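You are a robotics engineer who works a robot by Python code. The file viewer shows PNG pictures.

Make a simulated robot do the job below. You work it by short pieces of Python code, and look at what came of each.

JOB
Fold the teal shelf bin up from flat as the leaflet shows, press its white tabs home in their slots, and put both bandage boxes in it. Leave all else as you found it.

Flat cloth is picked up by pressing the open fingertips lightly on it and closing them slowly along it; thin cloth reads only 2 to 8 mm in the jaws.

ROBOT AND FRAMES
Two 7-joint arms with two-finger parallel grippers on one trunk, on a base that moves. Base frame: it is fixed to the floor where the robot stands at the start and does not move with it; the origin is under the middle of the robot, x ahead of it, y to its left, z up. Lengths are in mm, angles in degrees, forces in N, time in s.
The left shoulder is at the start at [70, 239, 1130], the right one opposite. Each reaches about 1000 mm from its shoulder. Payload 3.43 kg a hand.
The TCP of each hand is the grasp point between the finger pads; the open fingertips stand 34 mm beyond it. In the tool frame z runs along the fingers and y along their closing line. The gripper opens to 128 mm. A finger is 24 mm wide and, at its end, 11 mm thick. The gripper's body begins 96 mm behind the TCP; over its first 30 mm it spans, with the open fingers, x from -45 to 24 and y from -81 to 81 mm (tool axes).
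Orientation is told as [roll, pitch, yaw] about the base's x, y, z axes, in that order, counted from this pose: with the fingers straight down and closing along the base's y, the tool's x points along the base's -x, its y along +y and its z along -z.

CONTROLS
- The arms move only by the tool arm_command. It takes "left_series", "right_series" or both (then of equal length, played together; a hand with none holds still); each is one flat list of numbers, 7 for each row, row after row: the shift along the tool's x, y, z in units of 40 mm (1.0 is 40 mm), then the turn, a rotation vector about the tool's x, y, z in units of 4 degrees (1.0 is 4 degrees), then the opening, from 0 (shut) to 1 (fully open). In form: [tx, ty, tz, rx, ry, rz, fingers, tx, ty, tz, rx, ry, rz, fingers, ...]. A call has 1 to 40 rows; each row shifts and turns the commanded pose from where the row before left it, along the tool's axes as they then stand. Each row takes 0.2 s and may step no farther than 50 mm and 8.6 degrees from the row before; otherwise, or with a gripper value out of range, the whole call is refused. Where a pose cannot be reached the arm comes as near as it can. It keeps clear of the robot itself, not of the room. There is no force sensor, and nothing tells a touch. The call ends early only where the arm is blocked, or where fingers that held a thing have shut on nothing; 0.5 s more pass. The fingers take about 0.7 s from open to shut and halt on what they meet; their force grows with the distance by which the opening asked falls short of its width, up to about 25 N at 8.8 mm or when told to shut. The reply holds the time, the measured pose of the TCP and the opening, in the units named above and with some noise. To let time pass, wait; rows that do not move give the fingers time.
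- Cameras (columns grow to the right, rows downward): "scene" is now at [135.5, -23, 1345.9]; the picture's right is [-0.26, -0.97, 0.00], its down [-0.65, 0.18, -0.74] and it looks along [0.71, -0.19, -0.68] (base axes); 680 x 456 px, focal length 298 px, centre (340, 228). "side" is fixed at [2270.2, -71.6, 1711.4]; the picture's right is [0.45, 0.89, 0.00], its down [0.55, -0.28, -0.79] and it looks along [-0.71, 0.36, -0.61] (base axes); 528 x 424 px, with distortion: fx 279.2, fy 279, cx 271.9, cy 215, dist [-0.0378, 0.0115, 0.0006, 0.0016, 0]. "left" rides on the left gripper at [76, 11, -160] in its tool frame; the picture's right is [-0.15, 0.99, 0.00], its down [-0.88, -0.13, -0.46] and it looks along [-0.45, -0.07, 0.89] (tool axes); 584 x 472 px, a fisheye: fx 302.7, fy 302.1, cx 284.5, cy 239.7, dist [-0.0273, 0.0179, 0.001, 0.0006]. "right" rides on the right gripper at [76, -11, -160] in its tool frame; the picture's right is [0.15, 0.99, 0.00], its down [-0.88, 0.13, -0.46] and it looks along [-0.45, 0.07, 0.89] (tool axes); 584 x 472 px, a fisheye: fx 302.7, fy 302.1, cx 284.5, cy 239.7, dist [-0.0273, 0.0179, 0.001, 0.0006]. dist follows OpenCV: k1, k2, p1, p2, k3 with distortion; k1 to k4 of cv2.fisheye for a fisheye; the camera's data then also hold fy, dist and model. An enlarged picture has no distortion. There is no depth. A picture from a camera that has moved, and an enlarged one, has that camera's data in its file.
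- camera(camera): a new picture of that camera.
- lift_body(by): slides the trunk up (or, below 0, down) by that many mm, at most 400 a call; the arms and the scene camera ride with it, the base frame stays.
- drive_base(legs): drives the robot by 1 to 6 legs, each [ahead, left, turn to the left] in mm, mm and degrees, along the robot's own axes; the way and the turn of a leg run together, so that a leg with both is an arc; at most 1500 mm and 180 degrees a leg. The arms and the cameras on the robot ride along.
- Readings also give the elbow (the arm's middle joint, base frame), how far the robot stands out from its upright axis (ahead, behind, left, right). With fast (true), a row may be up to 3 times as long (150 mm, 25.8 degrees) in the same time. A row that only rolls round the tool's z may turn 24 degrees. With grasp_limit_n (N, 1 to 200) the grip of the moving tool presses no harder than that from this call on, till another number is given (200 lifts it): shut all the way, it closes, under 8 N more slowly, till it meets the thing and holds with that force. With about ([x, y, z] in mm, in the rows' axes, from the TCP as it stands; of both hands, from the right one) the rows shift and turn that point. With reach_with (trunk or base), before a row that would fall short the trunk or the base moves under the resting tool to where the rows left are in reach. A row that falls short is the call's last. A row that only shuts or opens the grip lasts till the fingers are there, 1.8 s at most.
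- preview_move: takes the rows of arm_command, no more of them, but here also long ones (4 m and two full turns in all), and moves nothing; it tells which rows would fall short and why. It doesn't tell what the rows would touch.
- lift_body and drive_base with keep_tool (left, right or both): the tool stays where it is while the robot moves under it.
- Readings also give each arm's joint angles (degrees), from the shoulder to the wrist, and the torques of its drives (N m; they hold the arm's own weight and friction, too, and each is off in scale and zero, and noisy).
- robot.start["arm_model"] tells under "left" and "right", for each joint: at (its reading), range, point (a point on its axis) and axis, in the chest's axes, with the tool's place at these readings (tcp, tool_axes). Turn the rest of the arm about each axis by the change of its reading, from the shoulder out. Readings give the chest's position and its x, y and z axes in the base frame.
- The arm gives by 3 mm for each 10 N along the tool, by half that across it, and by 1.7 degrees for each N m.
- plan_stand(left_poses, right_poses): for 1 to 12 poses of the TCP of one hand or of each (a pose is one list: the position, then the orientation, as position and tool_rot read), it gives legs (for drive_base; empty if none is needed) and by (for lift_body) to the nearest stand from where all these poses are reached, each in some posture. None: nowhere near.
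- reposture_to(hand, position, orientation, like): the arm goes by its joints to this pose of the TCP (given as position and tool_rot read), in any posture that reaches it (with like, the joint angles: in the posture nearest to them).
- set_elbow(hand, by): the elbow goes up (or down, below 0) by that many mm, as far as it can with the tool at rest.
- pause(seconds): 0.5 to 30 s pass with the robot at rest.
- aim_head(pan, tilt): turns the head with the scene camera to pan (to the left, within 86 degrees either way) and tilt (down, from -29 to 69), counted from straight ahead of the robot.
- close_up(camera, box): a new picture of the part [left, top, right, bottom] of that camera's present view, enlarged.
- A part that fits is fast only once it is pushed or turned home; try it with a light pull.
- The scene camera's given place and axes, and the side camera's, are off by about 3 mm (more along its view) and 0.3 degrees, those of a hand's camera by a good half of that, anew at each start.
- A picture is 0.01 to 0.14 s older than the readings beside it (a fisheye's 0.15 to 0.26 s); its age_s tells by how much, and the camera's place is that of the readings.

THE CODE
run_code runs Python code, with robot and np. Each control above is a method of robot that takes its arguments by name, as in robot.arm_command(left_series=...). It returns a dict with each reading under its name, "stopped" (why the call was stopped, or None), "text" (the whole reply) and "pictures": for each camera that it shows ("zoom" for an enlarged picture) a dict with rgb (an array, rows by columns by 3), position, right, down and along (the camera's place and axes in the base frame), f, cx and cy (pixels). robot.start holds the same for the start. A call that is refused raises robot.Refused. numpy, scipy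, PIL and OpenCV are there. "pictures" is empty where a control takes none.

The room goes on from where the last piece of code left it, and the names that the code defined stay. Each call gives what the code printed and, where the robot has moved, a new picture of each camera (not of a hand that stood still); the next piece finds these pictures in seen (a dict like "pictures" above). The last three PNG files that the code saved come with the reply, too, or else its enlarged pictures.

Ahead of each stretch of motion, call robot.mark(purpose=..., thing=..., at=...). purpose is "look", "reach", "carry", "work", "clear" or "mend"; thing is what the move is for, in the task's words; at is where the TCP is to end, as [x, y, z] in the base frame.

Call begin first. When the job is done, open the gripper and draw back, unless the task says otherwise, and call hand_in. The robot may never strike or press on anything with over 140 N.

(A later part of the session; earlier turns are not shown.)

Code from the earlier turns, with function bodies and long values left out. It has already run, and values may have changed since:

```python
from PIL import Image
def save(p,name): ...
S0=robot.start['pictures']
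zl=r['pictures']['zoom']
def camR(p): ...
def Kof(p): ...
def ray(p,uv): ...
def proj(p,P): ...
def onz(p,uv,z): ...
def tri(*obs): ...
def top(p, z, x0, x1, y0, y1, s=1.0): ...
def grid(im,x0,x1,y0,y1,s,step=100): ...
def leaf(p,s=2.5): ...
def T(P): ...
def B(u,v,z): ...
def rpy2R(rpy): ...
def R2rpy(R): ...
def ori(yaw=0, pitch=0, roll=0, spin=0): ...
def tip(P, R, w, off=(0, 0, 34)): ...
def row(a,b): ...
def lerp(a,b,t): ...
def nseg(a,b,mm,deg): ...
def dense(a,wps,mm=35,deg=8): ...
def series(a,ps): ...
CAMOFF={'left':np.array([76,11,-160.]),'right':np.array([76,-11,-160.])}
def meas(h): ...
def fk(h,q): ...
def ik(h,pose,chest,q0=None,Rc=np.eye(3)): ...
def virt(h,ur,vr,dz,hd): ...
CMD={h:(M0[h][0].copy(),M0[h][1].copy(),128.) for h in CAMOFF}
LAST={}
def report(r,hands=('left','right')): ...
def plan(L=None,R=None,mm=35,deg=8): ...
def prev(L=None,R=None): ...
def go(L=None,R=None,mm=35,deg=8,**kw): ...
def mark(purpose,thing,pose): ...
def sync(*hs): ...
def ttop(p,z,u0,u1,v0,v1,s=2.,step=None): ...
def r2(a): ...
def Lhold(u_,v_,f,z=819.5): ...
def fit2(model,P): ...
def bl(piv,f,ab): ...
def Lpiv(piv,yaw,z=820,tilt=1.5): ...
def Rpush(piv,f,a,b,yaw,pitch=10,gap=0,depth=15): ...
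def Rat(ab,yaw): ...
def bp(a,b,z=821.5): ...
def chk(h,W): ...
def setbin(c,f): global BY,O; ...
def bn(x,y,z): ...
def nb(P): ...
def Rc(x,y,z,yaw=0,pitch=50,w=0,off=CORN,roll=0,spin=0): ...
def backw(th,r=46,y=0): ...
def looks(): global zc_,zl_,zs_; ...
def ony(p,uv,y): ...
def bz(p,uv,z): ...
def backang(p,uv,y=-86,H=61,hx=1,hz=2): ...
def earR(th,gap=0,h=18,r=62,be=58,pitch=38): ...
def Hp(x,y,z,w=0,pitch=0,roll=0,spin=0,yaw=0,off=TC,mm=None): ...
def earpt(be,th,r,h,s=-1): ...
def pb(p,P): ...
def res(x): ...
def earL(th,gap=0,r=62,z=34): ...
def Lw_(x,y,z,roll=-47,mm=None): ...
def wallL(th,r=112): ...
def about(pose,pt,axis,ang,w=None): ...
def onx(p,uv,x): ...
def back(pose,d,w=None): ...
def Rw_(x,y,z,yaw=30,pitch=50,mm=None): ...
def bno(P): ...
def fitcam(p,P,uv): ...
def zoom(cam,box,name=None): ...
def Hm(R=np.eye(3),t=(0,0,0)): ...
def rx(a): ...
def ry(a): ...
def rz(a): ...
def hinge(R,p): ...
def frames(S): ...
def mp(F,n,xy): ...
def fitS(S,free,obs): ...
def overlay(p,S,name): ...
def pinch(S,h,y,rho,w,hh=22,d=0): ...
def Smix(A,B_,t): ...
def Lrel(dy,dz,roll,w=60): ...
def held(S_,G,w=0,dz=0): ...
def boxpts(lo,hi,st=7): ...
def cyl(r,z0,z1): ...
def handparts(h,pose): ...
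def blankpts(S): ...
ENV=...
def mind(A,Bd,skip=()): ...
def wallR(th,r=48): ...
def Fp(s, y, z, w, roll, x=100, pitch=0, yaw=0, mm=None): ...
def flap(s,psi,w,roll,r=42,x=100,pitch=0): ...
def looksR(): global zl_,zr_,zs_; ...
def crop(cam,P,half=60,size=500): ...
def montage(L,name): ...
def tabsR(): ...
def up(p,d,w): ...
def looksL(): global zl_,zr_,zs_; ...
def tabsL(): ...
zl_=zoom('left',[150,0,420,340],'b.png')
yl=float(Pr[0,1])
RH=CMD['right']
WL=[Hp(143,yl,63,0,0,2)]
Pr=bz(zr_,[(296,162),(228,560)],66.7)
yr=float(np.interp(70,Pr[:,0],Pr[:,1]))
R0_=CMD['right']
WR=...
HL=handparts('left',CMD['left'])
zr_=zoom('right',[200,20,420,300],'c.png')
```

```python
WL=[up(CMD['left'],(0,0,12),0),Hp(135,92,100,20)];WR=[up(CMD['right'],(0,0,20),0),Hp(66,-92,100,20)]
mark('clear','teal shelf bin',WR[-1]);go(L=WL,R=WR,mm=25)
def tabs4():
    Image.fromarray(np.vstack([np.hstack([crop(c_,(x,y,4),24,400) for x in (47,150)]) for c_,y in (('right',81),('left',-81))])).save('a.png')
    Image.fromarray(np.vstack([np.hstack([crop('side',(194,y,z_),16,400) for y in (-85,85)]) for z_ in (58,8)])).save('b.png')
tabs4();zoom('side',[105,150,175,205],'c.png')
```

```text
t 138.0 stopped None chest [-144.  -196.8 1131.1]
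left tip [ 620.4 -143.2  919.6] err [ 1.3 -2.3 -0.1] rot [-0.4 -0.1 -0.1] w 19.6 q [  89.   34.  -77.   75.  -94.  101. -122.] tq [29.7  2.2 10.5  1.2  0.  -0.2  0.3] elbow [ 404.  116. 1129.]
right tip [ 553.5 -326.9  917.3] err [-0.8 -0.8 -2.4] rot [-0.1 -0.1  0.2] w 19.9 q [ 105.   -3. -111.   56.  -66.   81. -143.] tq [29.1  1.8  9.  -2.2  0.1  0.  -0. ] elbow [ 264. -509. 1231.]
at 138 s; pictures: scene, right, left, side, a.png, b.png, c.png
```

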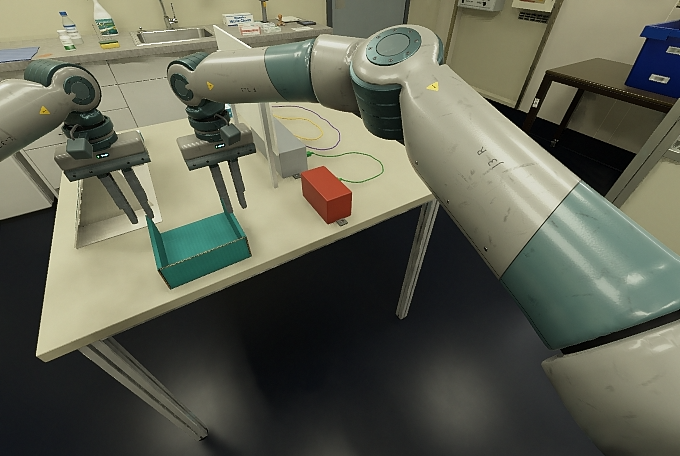

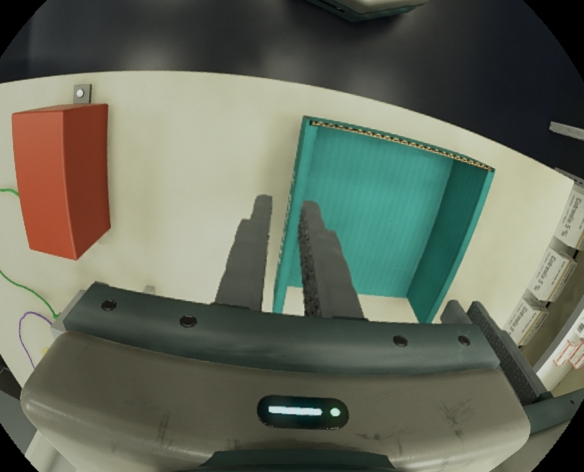

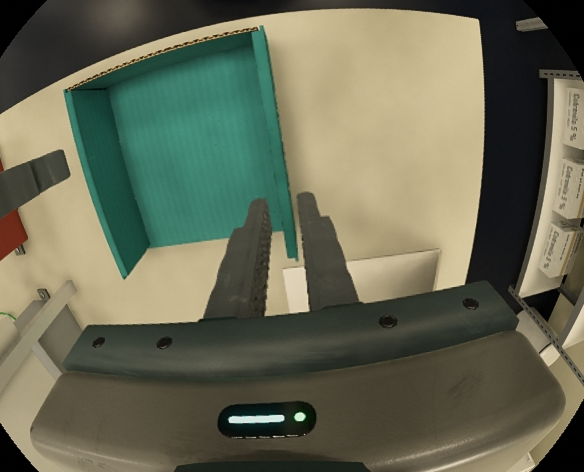

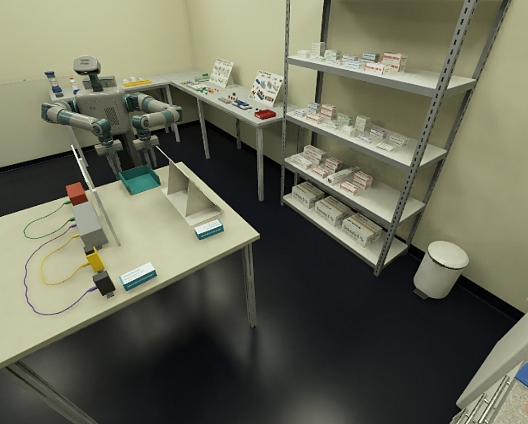

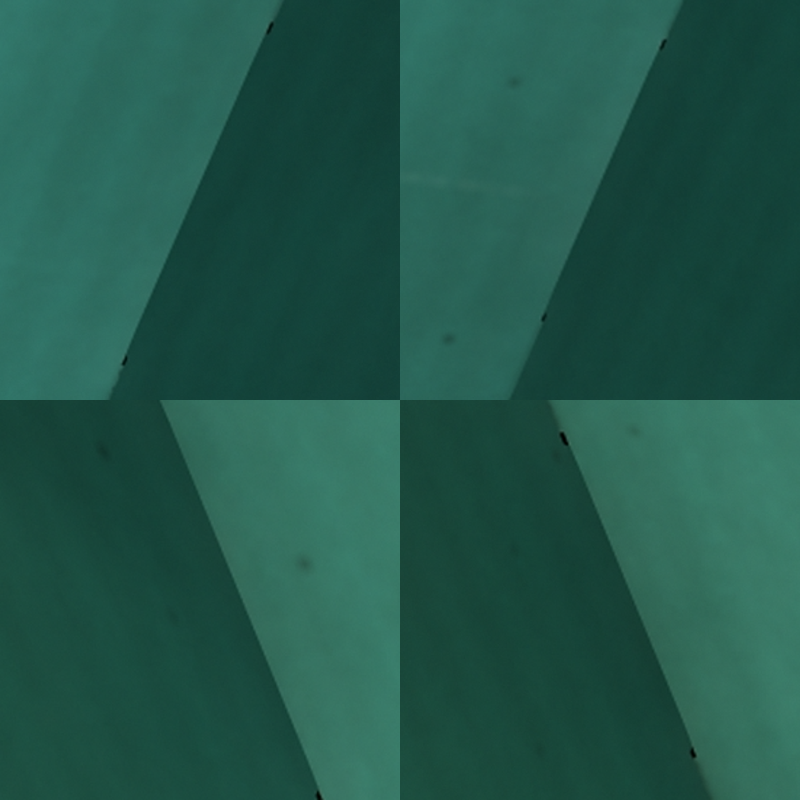

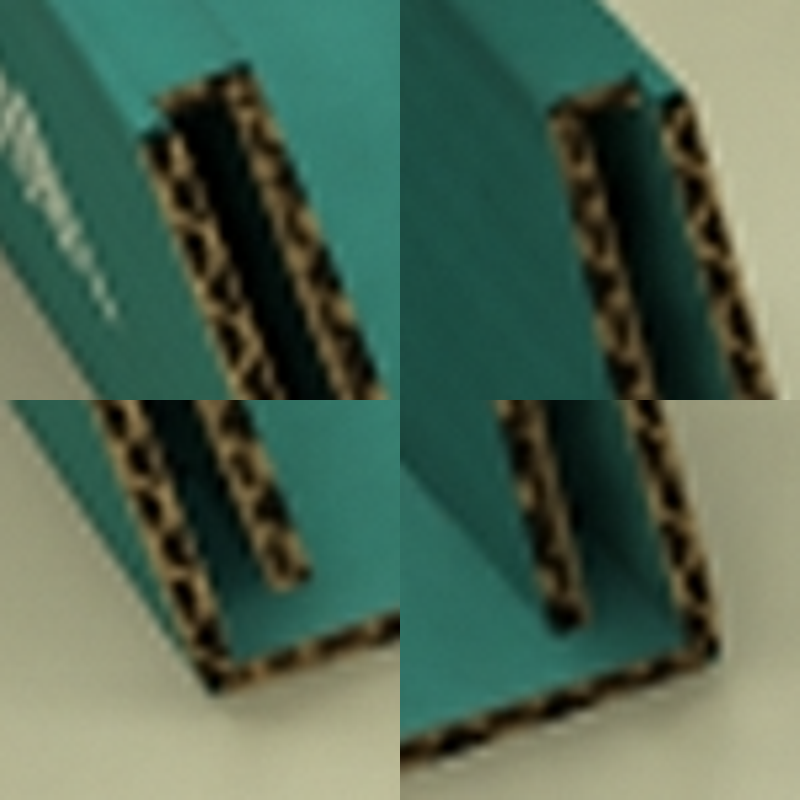

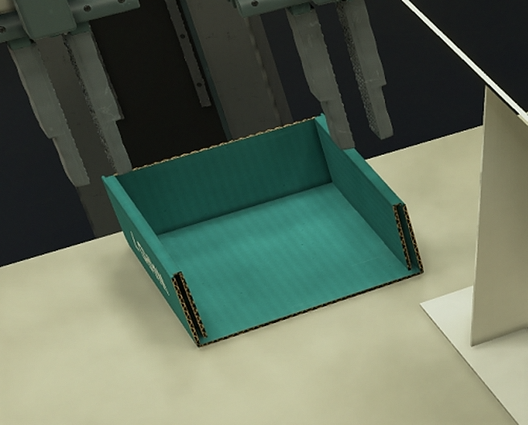

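```python
b1=zoom('side',[165,185,245,250],'a.png');b2=zoom('side',[85,240,170,308],'b.png');b3=zoom('side',[180,70,420,290],'c.png')
```

```text
at 138 s; pictures: a.png, b.png, c.png
```

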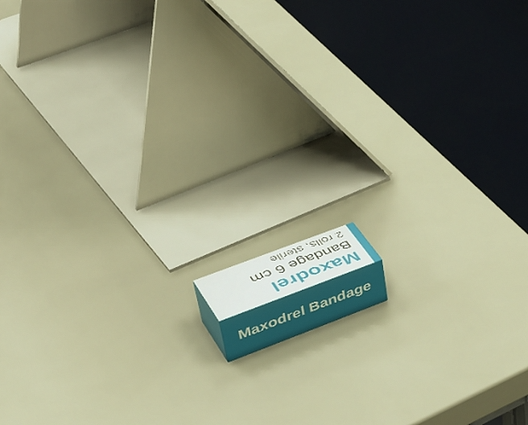

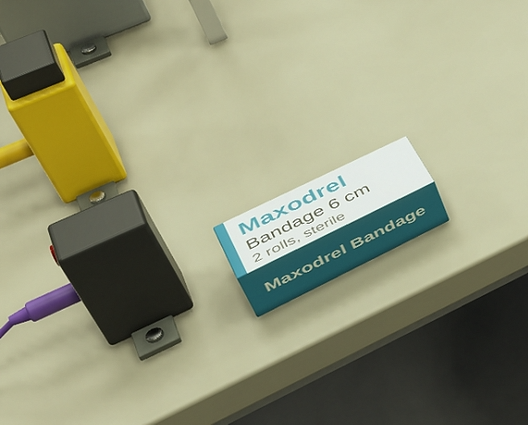

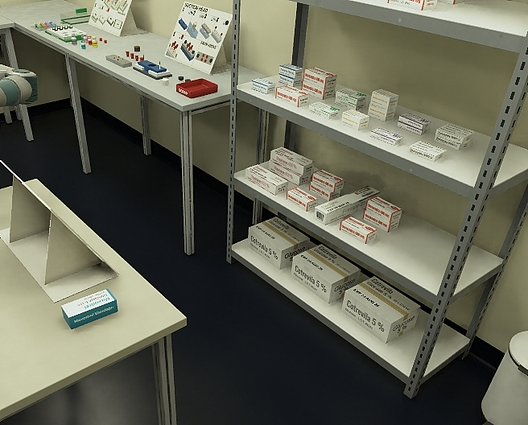

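```python
def boxfit(p,bot,topp):
    Bm=T(onz(p,bot,819.7));hs=np.arange(30,70,0.5)
    e=[np.linalg.norm(T(onz(p,topp[:2],819.7+h))[:,:2]-Bm[:,:2]) for h in hs];h=hs[np.argmin(e)]
    Tp=T(onz(p,topp,819.7+h));d=(Tp[1]-Tp[0]+Tp[2]-Tp[3])/2
    print('h',h,'centre',Tp.mean(0),'len',np.linalg.norm(d).round(1),'wid',np.linalg.norm((Tp[0]-Tp[3]+Tp[1]-Tp[2])/2).round(1),'dir',np.degrees(np.arctan2(d[1],d[0])).round(1));return Tp
B1=boxfit(b1,[(227,362),(388,300)],[(218,321),(382,260),(352,223),(193,282)])
B2=boxfit(b2,[(257,317),(450,221)],[(237,277),(436,181),(405,136),(213,227)])
print('leaf base',T(onz(b1,[(171,270),(389,178)],821)),'post',T(onz(b2,[(209,43),(227,39)],819.7)),'black',T(onz(b2,[(193,304),(110,346)],819.7)),'yellow',T(onz(b2,(127,177),819.7)))
print('table',T(onz(b3,(186,319),819.7)),'shelf',T(onz(b3,[(229,262),(410,397)],0)),'bench leg',T(onz(b3,[(189,253),(87,172)],0)),'bench corner',T(onz(b3,(184,108),820)),'bin',T(onz(S0['side'],(420,297),0)))
print('leaf top near',T(tri((zoom('side',[60,140,260,310]),(259,18)),(zl,(432,280)))[0]))
print(LAST['robot x, y, heading'],T(np.r_[LAST['robot x, y, heading'][:2],0]))
```

```text
h 39.0 centre [1246.  -101.5  858.7] len 124.3 wid 50.7 dir 85.7
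h 39.5 centre [1333.3 -457.4  859.2] len 124.2 wid 51.7 dir 91.9
leaf base [[1148.5 -155.3  821. ]
 [1146.3   32.9  821. ]] post [[1078.2 -481.4  819.7]
 [1081.8 -469.4  819.7]] black [[1325.8 -548.9  819.7]
 [1328.6 -598.1  819.7]] yellow [1184.6 -559.5  819.7]
table [1403.2   79.4  819.7] shelf [[ 398.  1042.8    0. ]
 [1580.  1043.6    0. ]] bench leg [[  195.2   917.5     0. ]
 [-1067.6   920.6     0. ]] bench corner [187.1 918.6 820. ] bin [1890.6 1136.6    0. ]
leaf top near [ 731.9 -120.  1085. ]
[-113.1, -218.1, -6.2] [-149.6 -194.9    0. ]
at 138 s; pictures: 552_zoom.png
```

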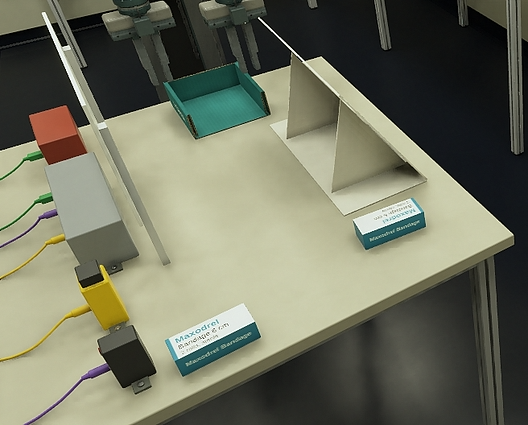

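```python
def base():
    x,y,h=LAST['robot x, y, heading'];p=T([x,y,0]);return p[0],p[1],h-10.1
def rob(x,y,z,pitch,w,yaw=0):
    u_,v_,h=base();p=np.array([u_,v_])+r2(h)@[x,y];return tip([*p,z],ori(h+yaw,pitch),w)
def legs(W):
    a=base();out=[]
    for b in W:
        d=b[2]-a[2];k=np.sinc(np.radians(d)/2/np.pi)
        out.append([float(x) for x in (*(r2(-(a[2]+d/2))@(np.array(b[:2])-a[:2])/k).round(1),round(d,1))]);a=b
    return out
def drive(W):
    Lg=legs(W);print(Lg);r=robot.drive_base(legs=Lg);sync();report(r);print(base(),r['stands out'])
    if r['stopped']: print(r['text'])
WL=[rob(535,160,950,15,85,10)];WR=[rob(535,-150,950,15,85,10)]
for w in dense(CMD['right'],WR): print(mind(handparts('right',w),ENV)[0],end=' ')
if prev(L=WL,R=WR):
    mark('clear','teal shelf bin',WR[-1]);go(L=WL,R=WR,mm=40)
    mark('reach','bandage boxes',tip([1246,-101,828],ori(-94,15),85))
    drive([(-60,260,-45),(520,590,-90)])
```

```text
(140, 'body', 'board') (136, 'f-', 'red') (115, 'f-', 'red') (100, 'f-', 'red') (95, 'f-', 'red') (102, 'f-', 'red') (119, 'f-', 'red') (143, 'f-', 'red') (169, 'f-', 'red') preview: every row is in reach
t 140.3 stopped None chest [-144.7 -195.5 1131.5]
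left tip [ 411.5 -195.4  947.5] err [ 2.7 -3.8 -2.5] rot [-0.2 -0.1 -0.1] w 85.3 q [ 94.  38. -80. 126. -96. 100. -83.] tq [24.   2.6  9.8 -0.8 -0.4 -0.2  0.4] elbow [ 391.  142. 1157.]
right tip [ 319.1 -491.6  950.8] err [-2.7 -2.6  0.8] rot [ 0.1 -0.   0.4] w 84.4 q [ 126.   37. -120.  128.  -86.   64. -104.] tq [20.6 -3.8  9.8 -2.  -0.1  0.1 -0.1] elbow [  79. -753. 1328.]
[[-156.5, 441.6, -28.7], [-85.1, 679.5, -45.0]]
t 146.6 stopped None chest [ 525.7  573.3 1130.4]
left tip [681.2  39.8 948. ] err [0. 0. 0.] rot [0. 0. 0.] w 85.3 q [ 94.  38. -80. 126. -96. 100. -83.] tq [24.   2.4  8.7 -1.3 -0.3 -0.1  0.4] elbow [1003.  152. 1159.]
right tip [372.1  45.5 950.7] err [0. 0. 0.] rot [0. 0. 0.] w 84.4 q [ 126.   37. -120.  128.  -86.   64. -104.] tq [20.  -3.2 10.3 -1.7 -0.1 -0.1 -0.1] elbow [  53.  204. 1324.]
(np.float64(526.9542533037885), np.float64(578.1492324002919), -89.89999999999999) [557.0, 299.0, 550.0, 555.0]
at 147 s; pictures: scene, right, left, side
```

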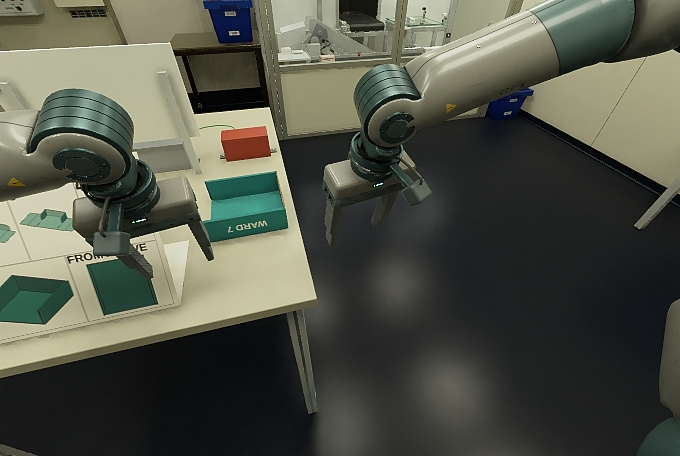

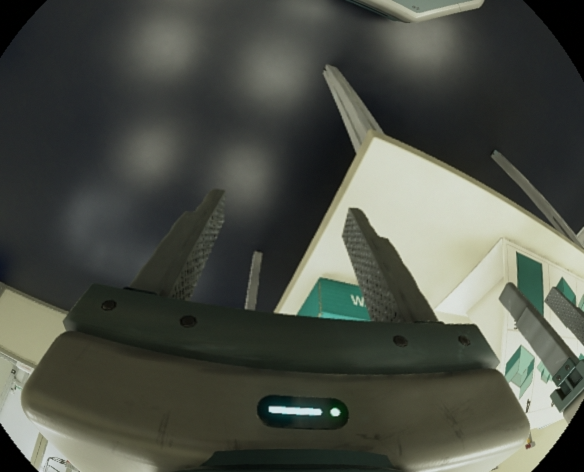

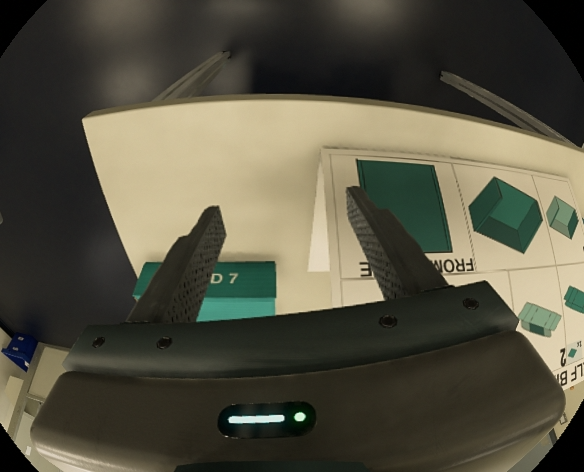

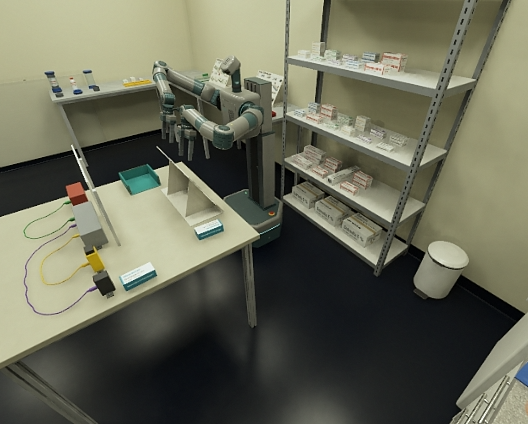

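```python
drive([(1230,580,-96),(1400,465,-115)])
zc_=zoom('scene',[0,90,340,330],'a.png');zl_=zoom('left',[130,130,440,340],'b.png')
```

```text
[[-38.0, 702.4, -6.1], [65.7, 195.4, -19.0]]
t 152.0 stopped None chest [1376.3  472.6 1130.6]
left tip [1308.7  -78.1  948.1] err [0. 0. 0.] rot [0. 0. 0.] w 85.3 q [ 94.  38. -80. 126. -96. 100. -83.] tq [23.4  2.7  8.9 -1.5 -0.3 -0.3  0.3] elbow [1646. -104. 1158.]
right tip [1025.5   48.5  951.4] err [0. 0. 0.] rot [0. 0. 0.] w 84.4 q [ 126.   37. -120.  128.  -86.   64. -104.] tq [20.4 -3.7  9.9 -1.5 -0.1  0.   0. ] elbow [ 799.  320. 1326.]
(np.float64(1375.2195410940462), np.float64(484.7442457555128), -113.19999999999999) [557.0, 299.0, 551.0, 554.0]
at 152 s; pictures: scene, right, left, side, a.png, b.png
```

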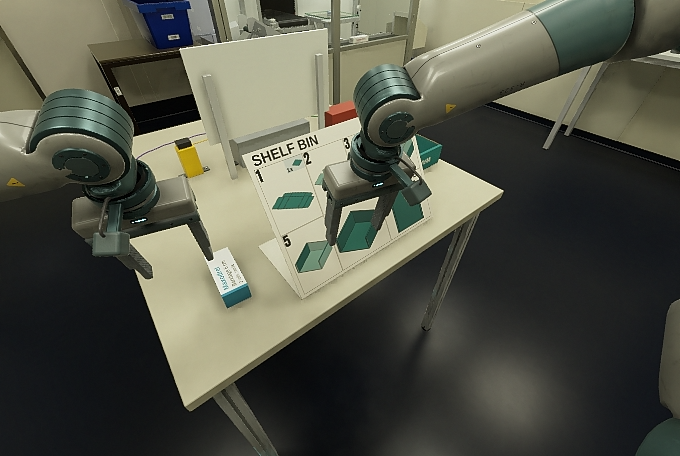

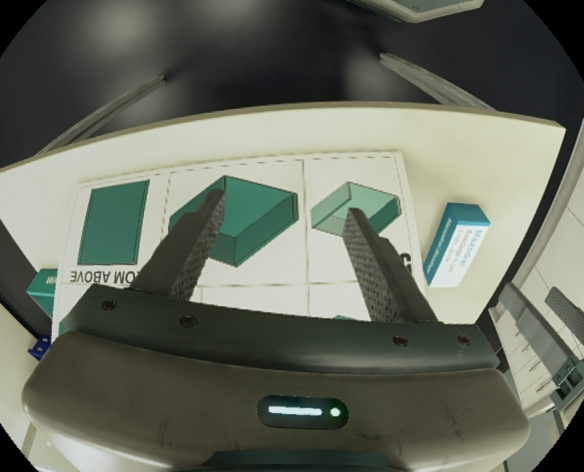

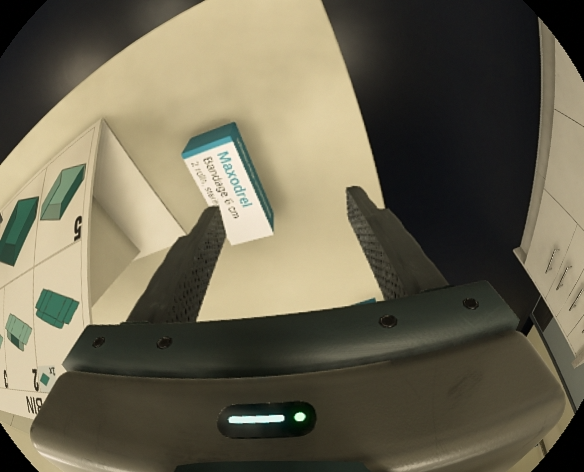

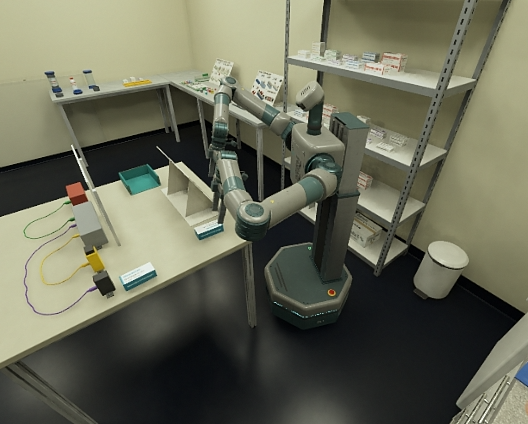

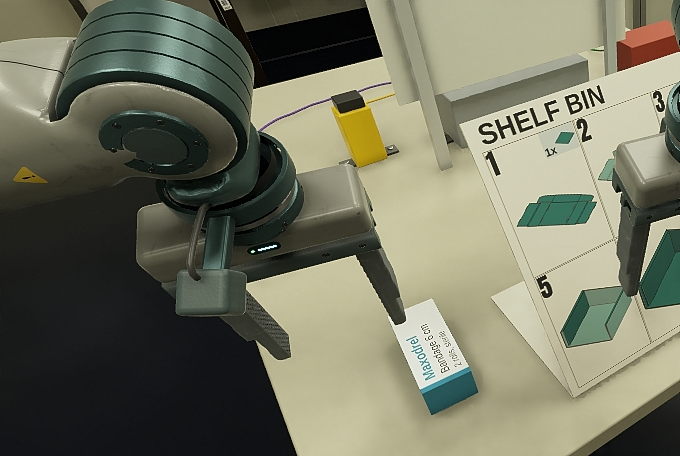

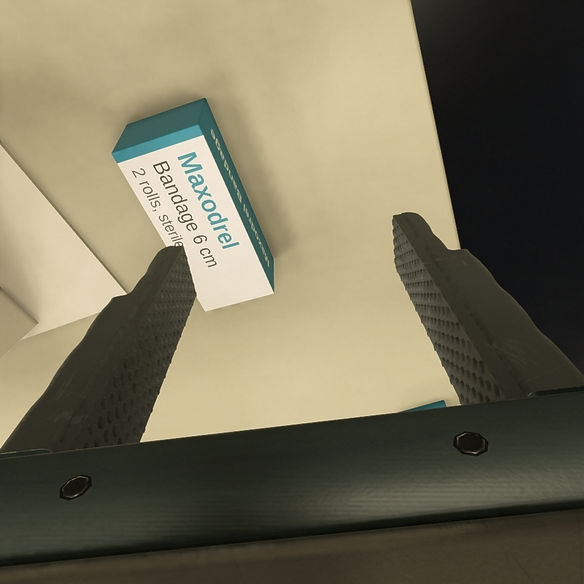

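```python
Tp=T(onz(zl_,[(111,153),(199,123),(274,292),(206,311)],859));print(Tp,Tp.mean(0))
print('leaf',T(onz(zc_,[(574,397),(490,296)],821)),T(tri((zc_,(461,124)),(zl,(295,33)))[0]))
ENV['leaf']=np.vstack([np.linspace((u_,32,822),(u_,-122,1088),60) for u_ in np.linspace(728,1150,40)])
ENV['black']=boxpts((1250,-600,820),(1330,-548,920))
G1=ori(-94.3,15);G2=ori(-88.1,25)
WR=[tip([1190,58,942],ori(-99,15),85),tip([1250,30,930],ori(-96,15),85),tip([1260,-25,910],G1,85),tip([1252,-70,888],G1,85),tip([1247,-93,874],G1,85)]
WL=[tip([1330,-330,930],ori(-93,22),85),tip([1333,-440,882],G2,85)]
D,n=plan(L=WL,R=WR,mm=30)
for a,b in zip(D['left'],D['right']):
    Hl,Hr=handparts('left',a),handparts('right',b);print(mind(Hl,Hr)[0],mind(Hl,ENV)[0],mind(Hr,ENV)[0])
gR=tip([1246,-105,828],G1,85);gL=tip([1333,-463,830],G2,85)
chk('right',WR+[gR]);chk('left',WL+[gL])
if prev(L=D['left']+[gL],R=D['right']+[gR]):
    mark('reach','bandage boxes',gR);go(L=WL,R=WR,mm=30)
zl_=zoom('left',[130,60,440,340],'a.png');zr_=zoom('right',[130,60,440,340],'b.png')
```

```text
[[1222.3  -37.1  859. ]
 [1274.6  -40.8  859. ]
 [1264.9 -165.   859. ]
 [1213.5 -162.2  859. ]] [1243.8 -101.3  859. ]
leaf [[1145.5   35.5  821. ]
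 [1146.7 -158.2  821. ]] [1145.2 -117.9 1085.7]
(140, 'body', 'body') (96, 'body', 'leaf') (62, 'f+', 'leaf')
(134, 'body', 'body') (93, 'body', 'leaf') (63, 'f+', 'leaf')
(139, 'body', 'body') (95, 'body', 'leaf') (64, 'f+', 'leaf')
(142, 'cam', 'body') (100, 'body', 'leaf') (71, 'f+', 'leaf')
(136, 'cam', 'body') (105, 'body', 'leaf') (80, 'f-', 'leaf')
(139, 'cam', 'body') (109, 'body', 'leaf') (80, 'f-', 'leaf')
(145, 'cam', 'body') (117, 'body', 'leaf') (71, 'f-', 'leaf')
(155, 'cam', 'body') (130, 'body', 'leaf') (65, 'f-', 'leaf')
(163, 'cam', 'body') (146, 'body', 'leaf') (67, 'f-', 'leaf')
(158, 'cam', 'body') (164, 'body', 'leaf') (54, 'f-', 'leaf')
(152, 'cam', 'body') (175, 'f-', 'black') (54, 'f-', 'leaf')
(152, 'cam', 'body') (148, 'f-', 'black') (47, 'f-', 'leaf')
(153, 'cam', 'body') (122, 'f-', 'black') (37, 'body', 'leaf')
(155, 'cam', 'body') (95, 'f-', 'black') (23, 'body', 'leaf')
right [1190.   58.  942.] [ 124.   16. -112.  130.  -87.   62.  -84.] 0.0 elbow [ 911.  213. 1355.] wrist [1201.  127. 1203.]
right [1250.   30.  930.] [ 121.    7. -111.  123.  -87.   61.  -84.] 0.0 elbow [ 965.  173. 1345.] wrist [1257.   99. 1191.]
right [1260.  -25.  910.] [ 117.    4. -112.  113.  -87.   61.  -92.] 0.0 elbow [ 979.  150. 1317.] wrist [1265.   45. 1171.]
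right [1252.  -70.  888.] [ 114.    3. -114.  105.  -88.   60.  -98.] 0.0 elbow [ 982.  136. 1290.] wrist [1257.   -0. 1149.]
right [1247.  -93.  874.] [ 111.    2. -115.  101.  -88.   60. -102.] 0.0 elbow [ 985.  129. 1275.] wrist [1252.  -23. 1135.]
right [1246. -105.  828.] [ 107.    0. -118.   98.  -92.   57. -101.] 0.0 elbow [ 991.  116. 1243.] wrist [1251.  -35. 1089.]
left [1330. -330.  930.] [  92.   38.  -86.   88. -109.   88. -110.] 0.0 elbow [1648. -105. 1147.] wrist [1335. -229. 1180.]
left [1333. -440.  882.] [  89.   30.  -88.   63. -113.   78. -120.] 0.0 elbow [1591. -112. 1123.] wrist [1329. -326. 1127.]
left [1333. -463.  830.] [  85.   27.  -88.   55. -114.   72. -124.] 0.0 elbow [1569. -111. 1096.] wrist [1329. -349. 1075.]
preview: every row is in reach
t 155.4 stopped None chest [1376.   471.2 1130.8]
left tip [1332.6 -442.1  882.7] err [-0.5 -2.1  0.7] rot [-0.1 -0.2 -0.3] w 85.3 q [  88.   31.  -85.   65. -115.   80. -120.] tq [32.1  2.4  8.8  0.9 -0.6 -0.6  0.6] elbow [1598. -109. 1119.]
right tip [1248.5  -93.5  874. ] err [ 1.5 -0.5 -0. ] rot [-0.1  0.1  0.2] w 84.4 q [ 112.    2. -114.  101.  -88.   60. -101.] tq [25.   2.6 10.3 -1.6 -0.2  0.   0. ] elbow [ 983.  130. 1279.]
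at 155 s; pictures: scene, right, left, side, a.png, b.png
```

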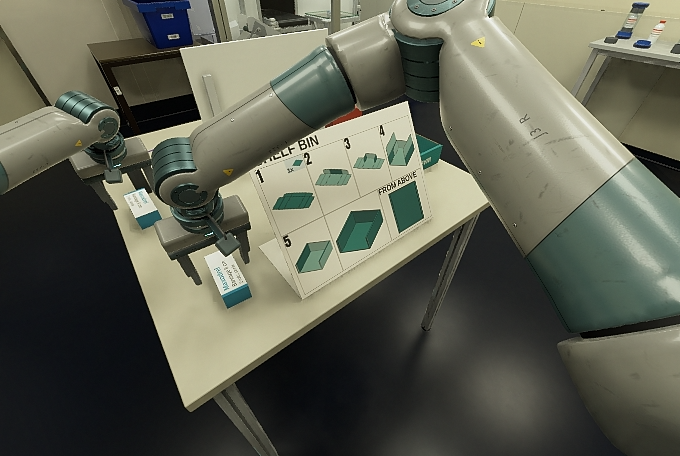

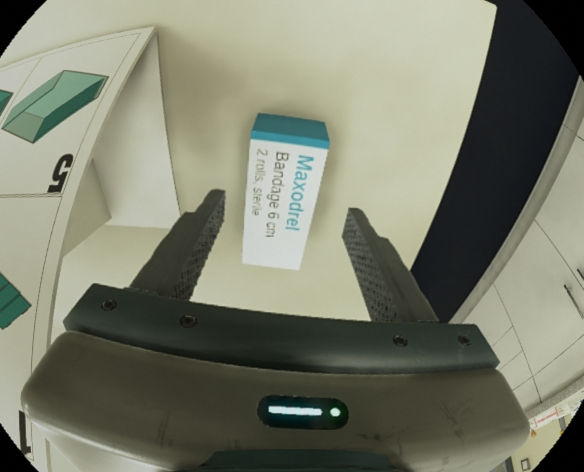

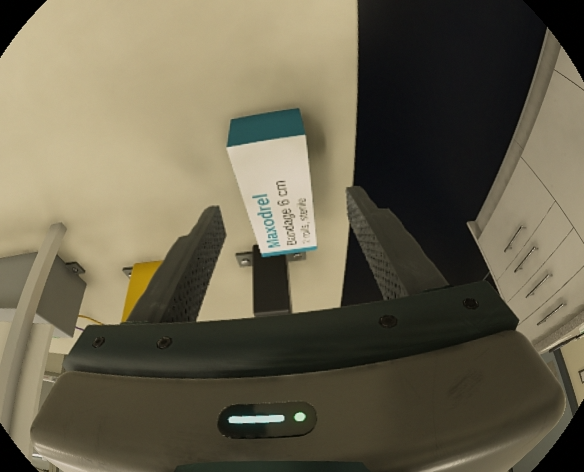

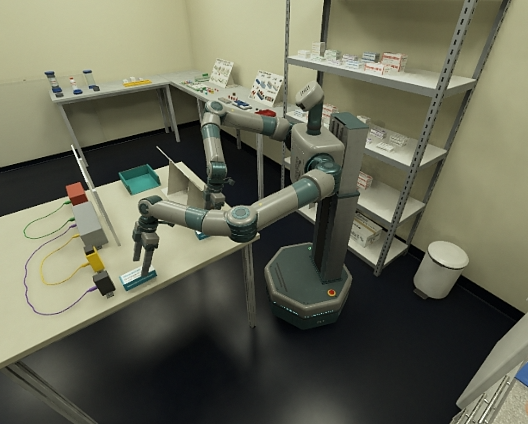

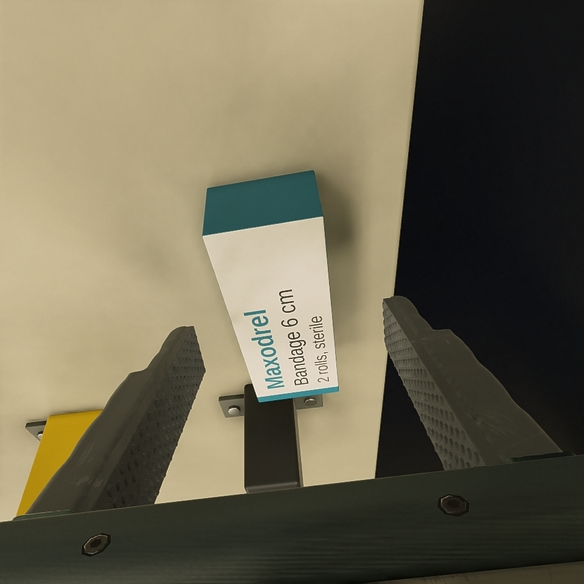

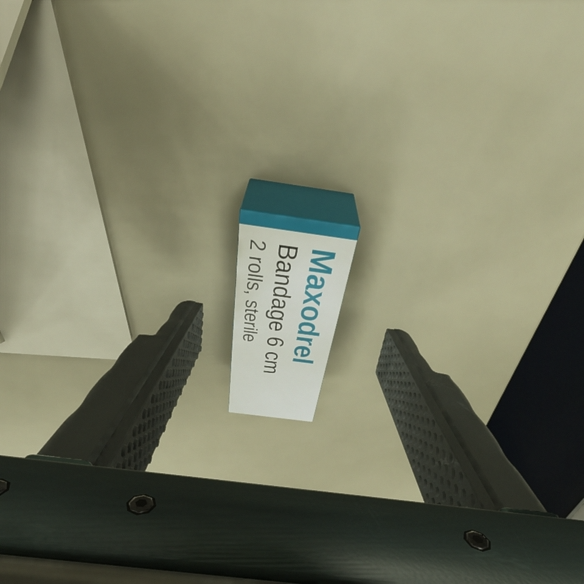

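```python
Tl=T(onz(zl_,[(203,236),(323,217),(338,392),(258,403)],859));Tr=T(onz(zr_,[(241,208),(361,225),(312,422),(229,412)],859))
for t in (Tl,Tr): d=t[2]+t[3]-t[0]-t[1];print(t.mean(0),np.linalg.norm(d)/2,np.degrees(np.arctan2(d[1],d[0])))
cl,cr=Tl.mean(0),Tr.mean(0);sync()
gL=tip([cl[0],cl[1]-6,831],G2,80);gR=tip([cr[0],cr[1]-4,829],G1,80)
print(mind(handparts('right',gR),ENV)[0],mind(handparts('left',gL),ENV)[0])
go(L=[gL],R=[gR],mm=16)
go(L=[gL[:2]+(0,)],R=[gR[:2]+(0,)],grasp_limit_n=12)
if all(44<LAST[h+'_width']<56 for h in CAMOFF):
    WL=[up(gL,(0,3,20),0),up(gL,(0,25,55),0)];WR=[up(gR,(2,3,20),0),up(gR,(8,25,52),0)]
    mark('carry','bandage boxes',tip([540,-234,833],G2,0));go(L=WL,R=WR,mm=22)
zoom('side',[90,160,260,300],'a.png')
```

```text
[1328.1 -462.6  859. ] 128.23655498441053 -88.46740252175785
[1244.1 -102.9  859. ] 124.07670567533533 -93.57267803486215
(21, 'body', 'leaf') (67, 'f-', 'black')
t 157.5 stopped None chest [1376.7  470.9 1129.8]
left tip [1329.5 -468.1  830.5] err [ 1.4  0.4 -0.5] rot [0.1 0.1 0.2] w 79.3 q [  84.   27.  -86.   54. -116.   74. -124.] tq [33.5  3.7  8.5  0.6 -0.5 -0.4  0.3] elbow [1564. -112. 1094.]
right tip [1243.2 -107.   830.1] err [-0.8 -0.1  1.1] rot [ 0.1  0.1 -0.3] w 81.5 q [ 108.    0. -118.   98.  -91.   58. -101.] tq [25.5  2.9 10.5 -1.5 -0.2 -0.  -0. ] elbow [ 989.  117. 1248.]
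t 160.1 stopped None chest [1376.7  471.2 1129.8]
left tip [1328.5 -467.3  831.1] err [0.5 1.3 0.1] rot [-0.   0.2  0.2] w 50.8 q [  84.   27.  -86.   55. -116.   73. -124.] tq [32.2  3.7  7.8  0.  -0.4 -0.4  0.4] elbow [1564. -112. 1094.]
right tip [1244.  -107.1  829.4] err [-0.2 -0.4  0.4] rot [ 0.1 -0.3 -0.3] w 50.2 q [ 108.    1. -117.   98.  -91.   58. -101.] tq [24.6  2.8 10.8 -1.1 -0.2 -0.2  0. ] elbow [ 988.  118. 1244.]
t 161.4 stopped None chest [1375.8  472.2 1129.8]
left tip [1329.7 -442.6  885.5] err [ 1.7  1.  -0.5] rot [0.1 0.3 0.3] w 50.8 q [  88.   30.  -85.   64. -115.   80. -120.] tq [32.5  3.2  9.6  1.2 -0.6 -0.5  0.5] elbow [1591. -109. 1118.]
right tip [1250.   -83.1  881.5] err [-2.2 -1.4  0.6] rot [ 0.2 -0.4 -0.3] w 50.2 q [ 113.    2. -114.  103.  -87.   60.  -99.] tq [25.2  3.5 10.9 -1.6 -0.2 -0.   0. ] elbow [ 980.  134. 1287.]
at 161 s; pictures: scene, right, left, side, a.png
```

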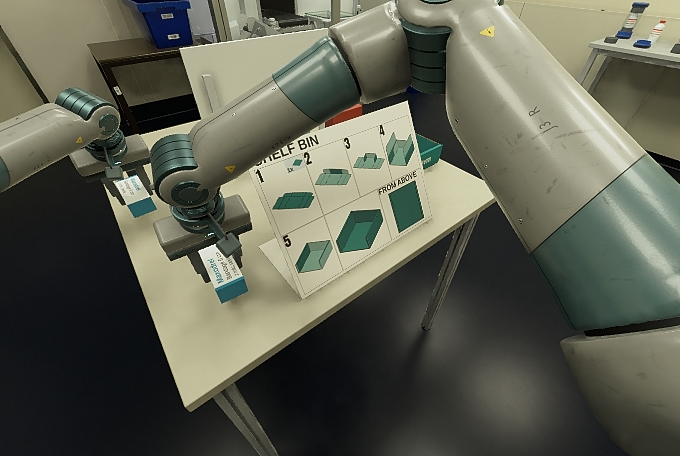

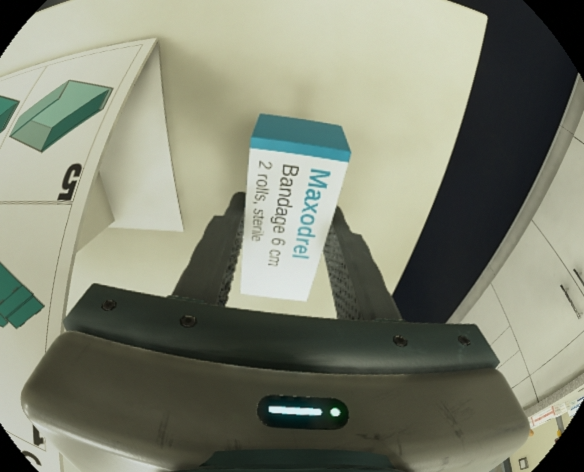

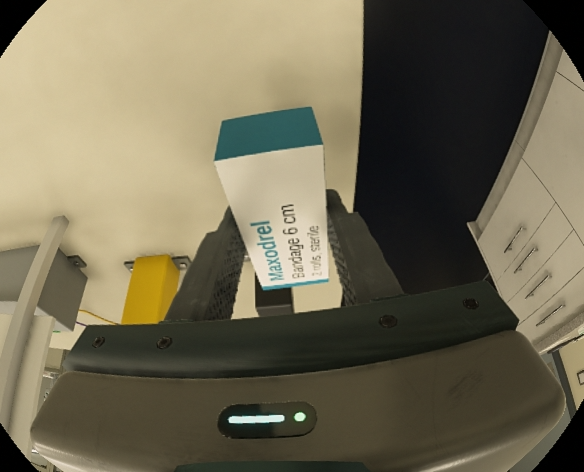

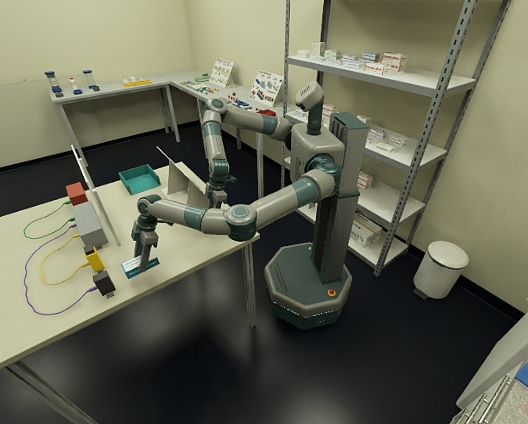

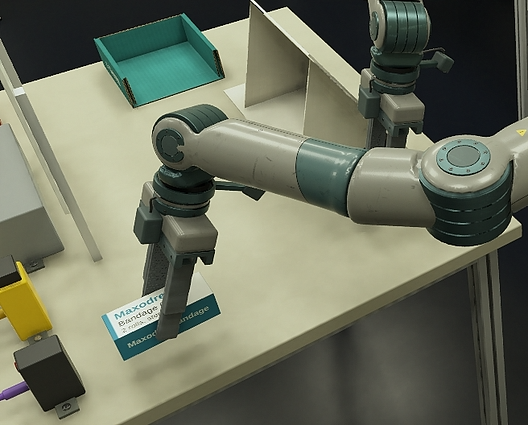

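```python
BOXT={}
for h,g,c_,yw in (('left',gL,cl,-88.1),('right',gR,cr,-94.3)):
    P=boxpts((-62,-25.5,0),(62,25.5,39),6)@rz(yw).T+[c_[0],c_[1],819.7];BOXT[h]=(P-g[0])@g[1]
def hb(h,w): 
    H=handparts(h,w[:2]+(51,));H['box']=BOXT[h]@w[1].T+w[0];return H
WL=[tip([1335,-300,930],ori(-95,25),0),rob(530,170,955,25,0,0)]
WR=[tip([1256,-30,912],G1,0),tip([1240,40,940],ori(-98,15),0),tip([1170,75,952],ori(-104,15),0),rob(510,-110,955,15,0,0)]
D,n=plan(L=WL,R=WR,mm=36)
print(min(mind(hb('left',a),hb('right',b))[0] for a,b in zip(D['left'],D['right'])),[min(mind(hb(h,a),ENV)[0] for a in D[h]) for h in D])
route=[(1230,620,-96),(520,610,-90),(110,200,-40)]
def sweep(route,poses):
    a0=a=np.array(base());out=[]
    for Lg in legs(route):
        m=[]
        for i in range(10):
            a=a+np.r_[r2(a[2]+Lg[2]/20)@np.array(Lg[:2])/10,Lg[2]/10];Q=rz(a[2]-a0[2])
            for h,w in poses.items(): m.append(mind(hb(h,(Q@(w[0]-[*a0[:2],0])+[*a[:2],0],Q@w[1],0)),ENV)[0]+(h,))
        out.append((a.round(),min(m)))
    return out
sw=sweep(route,{'left':WL[-1],'right':WR[-1]});print(sw)
if prev(L=D['left'],R=D['right']) and min(s[1][0] for s in sw)>35:
    go(L=WL,R=WR,mm=36);drive(route[:2])
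```

```text
(109, 'body', 'body') [(77, 'box', 'black'), (31, 'box', 'leaf')]
[(array([1230.,  620.,  -96.]), (37, 'box', 'leaf', 'right')), (array([520., 610., -90.]), (55, 'box', 'leaf', 'left')), (array([110., 200., -40.]), (45, 'box', 'leaf', 'left'))]
preview: every row is in reach
t 164.5 stopped None chest [1376.3  473.1 1130.3]
left tip [1323.3  -68.9  956. ] err [0.7 0.6 0.9] rot [-0.2  0.3  0.3] w 50.8 q [  94.   42.  -80.  138. -104.   99.  -86.] tq [21.9  2.3  8.8 -1.8 -0.6 -0.4  0.4] elbow [1677.  -93. 1160.]
right tip [1075.    57.1  954. ] err [ 1.7 -2.2 -1.1] rot [-0.2 -0.1  0. ] w 50.2 q [ 127.   29. -118.  130.  -86.   65.  -84.] tq [20.9 -2.1  9.6 -1.7 -0.2  0.1  0. ] elbow [ 835.  284. 1352.]
[[-94.6, -175.3, 17.2], [47.2, -708.8, 6.0]]
t 169.7 stopped None chest [ 528.1  590.9 1130.2]
left tip [701.9  74.8 956.5] err [0. 0. 0.] rot [0. 0. 0.] w 50.8 q [  94.   42.  -80.  138. -104.   98.  -86.] tq [21.6  2.8  8.4 -1.7 -0.7 -0.3  0.2] elbow [1032.  190. 1160.]
right tip [421.8  88.7 953.3] err [0. 0. 0.] rot [0. 0. 0.] w 50.2 q [ 127.   29. -118.  130.  -86.   65.  -84.] tq [20.8 -1.9  9.5 -2.3 -0.2  0.1  0. ] elbow [ 110.  196. 1347.]
(np.float64(527.3905435716639), np.float64(593.7139248419097), -89.5) [533.0, 299.0, 578.0, 499.0]
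at 170 s; pictures: scene, right, left, side
```

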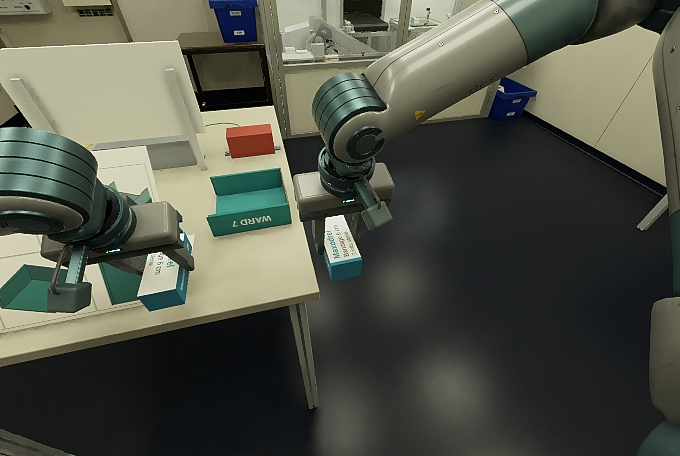

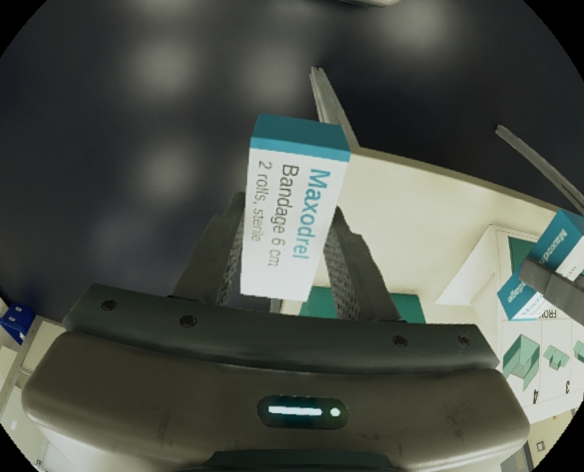

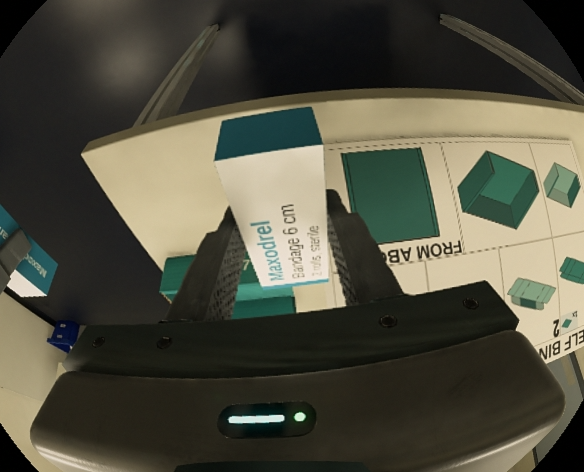

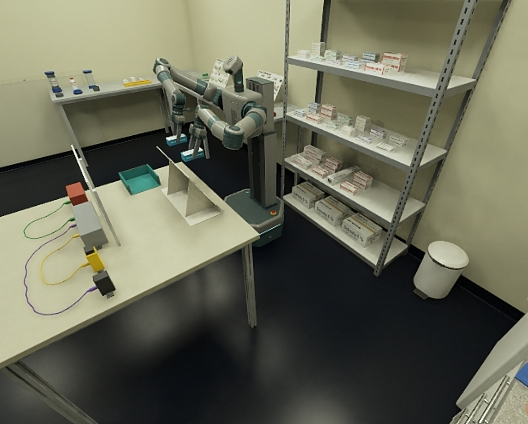

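```python
C=(110,205,-42)
pR=tip([541,-239,831],ori(-88.7,15),0);pL=tip([612,-239,833],ori(-88.7,25),0)
for h,w in (('right',pR),('left',pL)):
    for dz in (80,0):
        q,e,pts=ik(h,up(w,(0,0,dz),0),np.array([C[0]+4,C[1]-3,1130.]),np.array(LAST[h+'_joint angles']),rz(C[2]));print(h,q.round(),e,pts[3].round())
sw=sweep([C],CMD);print(sw)
if sw[0][1][0]>25:
    drive([C])
zc_=zoom('scene',[40,120,380,348],'a.png');zs_=zoom('side',[105,150,175,205],'b.png')
```

```text
right [ 117.    9. -122.   97.  -77.   71.  -54.] 0.0014049617669314612 [ 265. -307. 1314.]
right [ 110.    8. -124.   97.  -84.   67.  -49.] 0.0014687831922630251 [ 286. -315. 1261.]
left [  86.   26.  -81.  101. -103.   76. -152.] 0.0034448730606659356 [ 727.  189. 1112.]
left [  82.   26.  -87.  100. -109.   69. -151.] 0.003509836742769264 [ 725.  193. 1076.]
[(array([110., 205., -42.]), (47, 'box', 'leaf', 'left'))]
[[188.3, -556.0, 47.5]]
t 173.2 stopped None chest [ 118.2  202.7 1130.3]
left tip [618.4 -11.9 958.1] err [0. 0. 0.] rot [0. 0. 0.] w 50.8 q [  94.   42.  -80.  138. -104.   98.  -86.] tq [22.4  2.2  9.2 -1.9 -0.7 -0.3  0.3] elbow [ 755.  312. 1159.]
right tip [ 421.5 -210.8  953.6] err [0. 0. 0.] rot [0. 0. 0.] w 50.2 q [ 127.   29. -118.  130.  -86.   65.  -84.] tq [20.1 -2.1  9.1 -2.4 -0.3  0.1 -0.1] elbow [ 131. -370. 1350.]
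(np.float64(118.6681762957631), np.float64(206.5910548272545), -41.3) [532.0, 299.0, 577.0, 500.0]
at 173 s; pictures: scene, right, left, side, a.png, b.png
```

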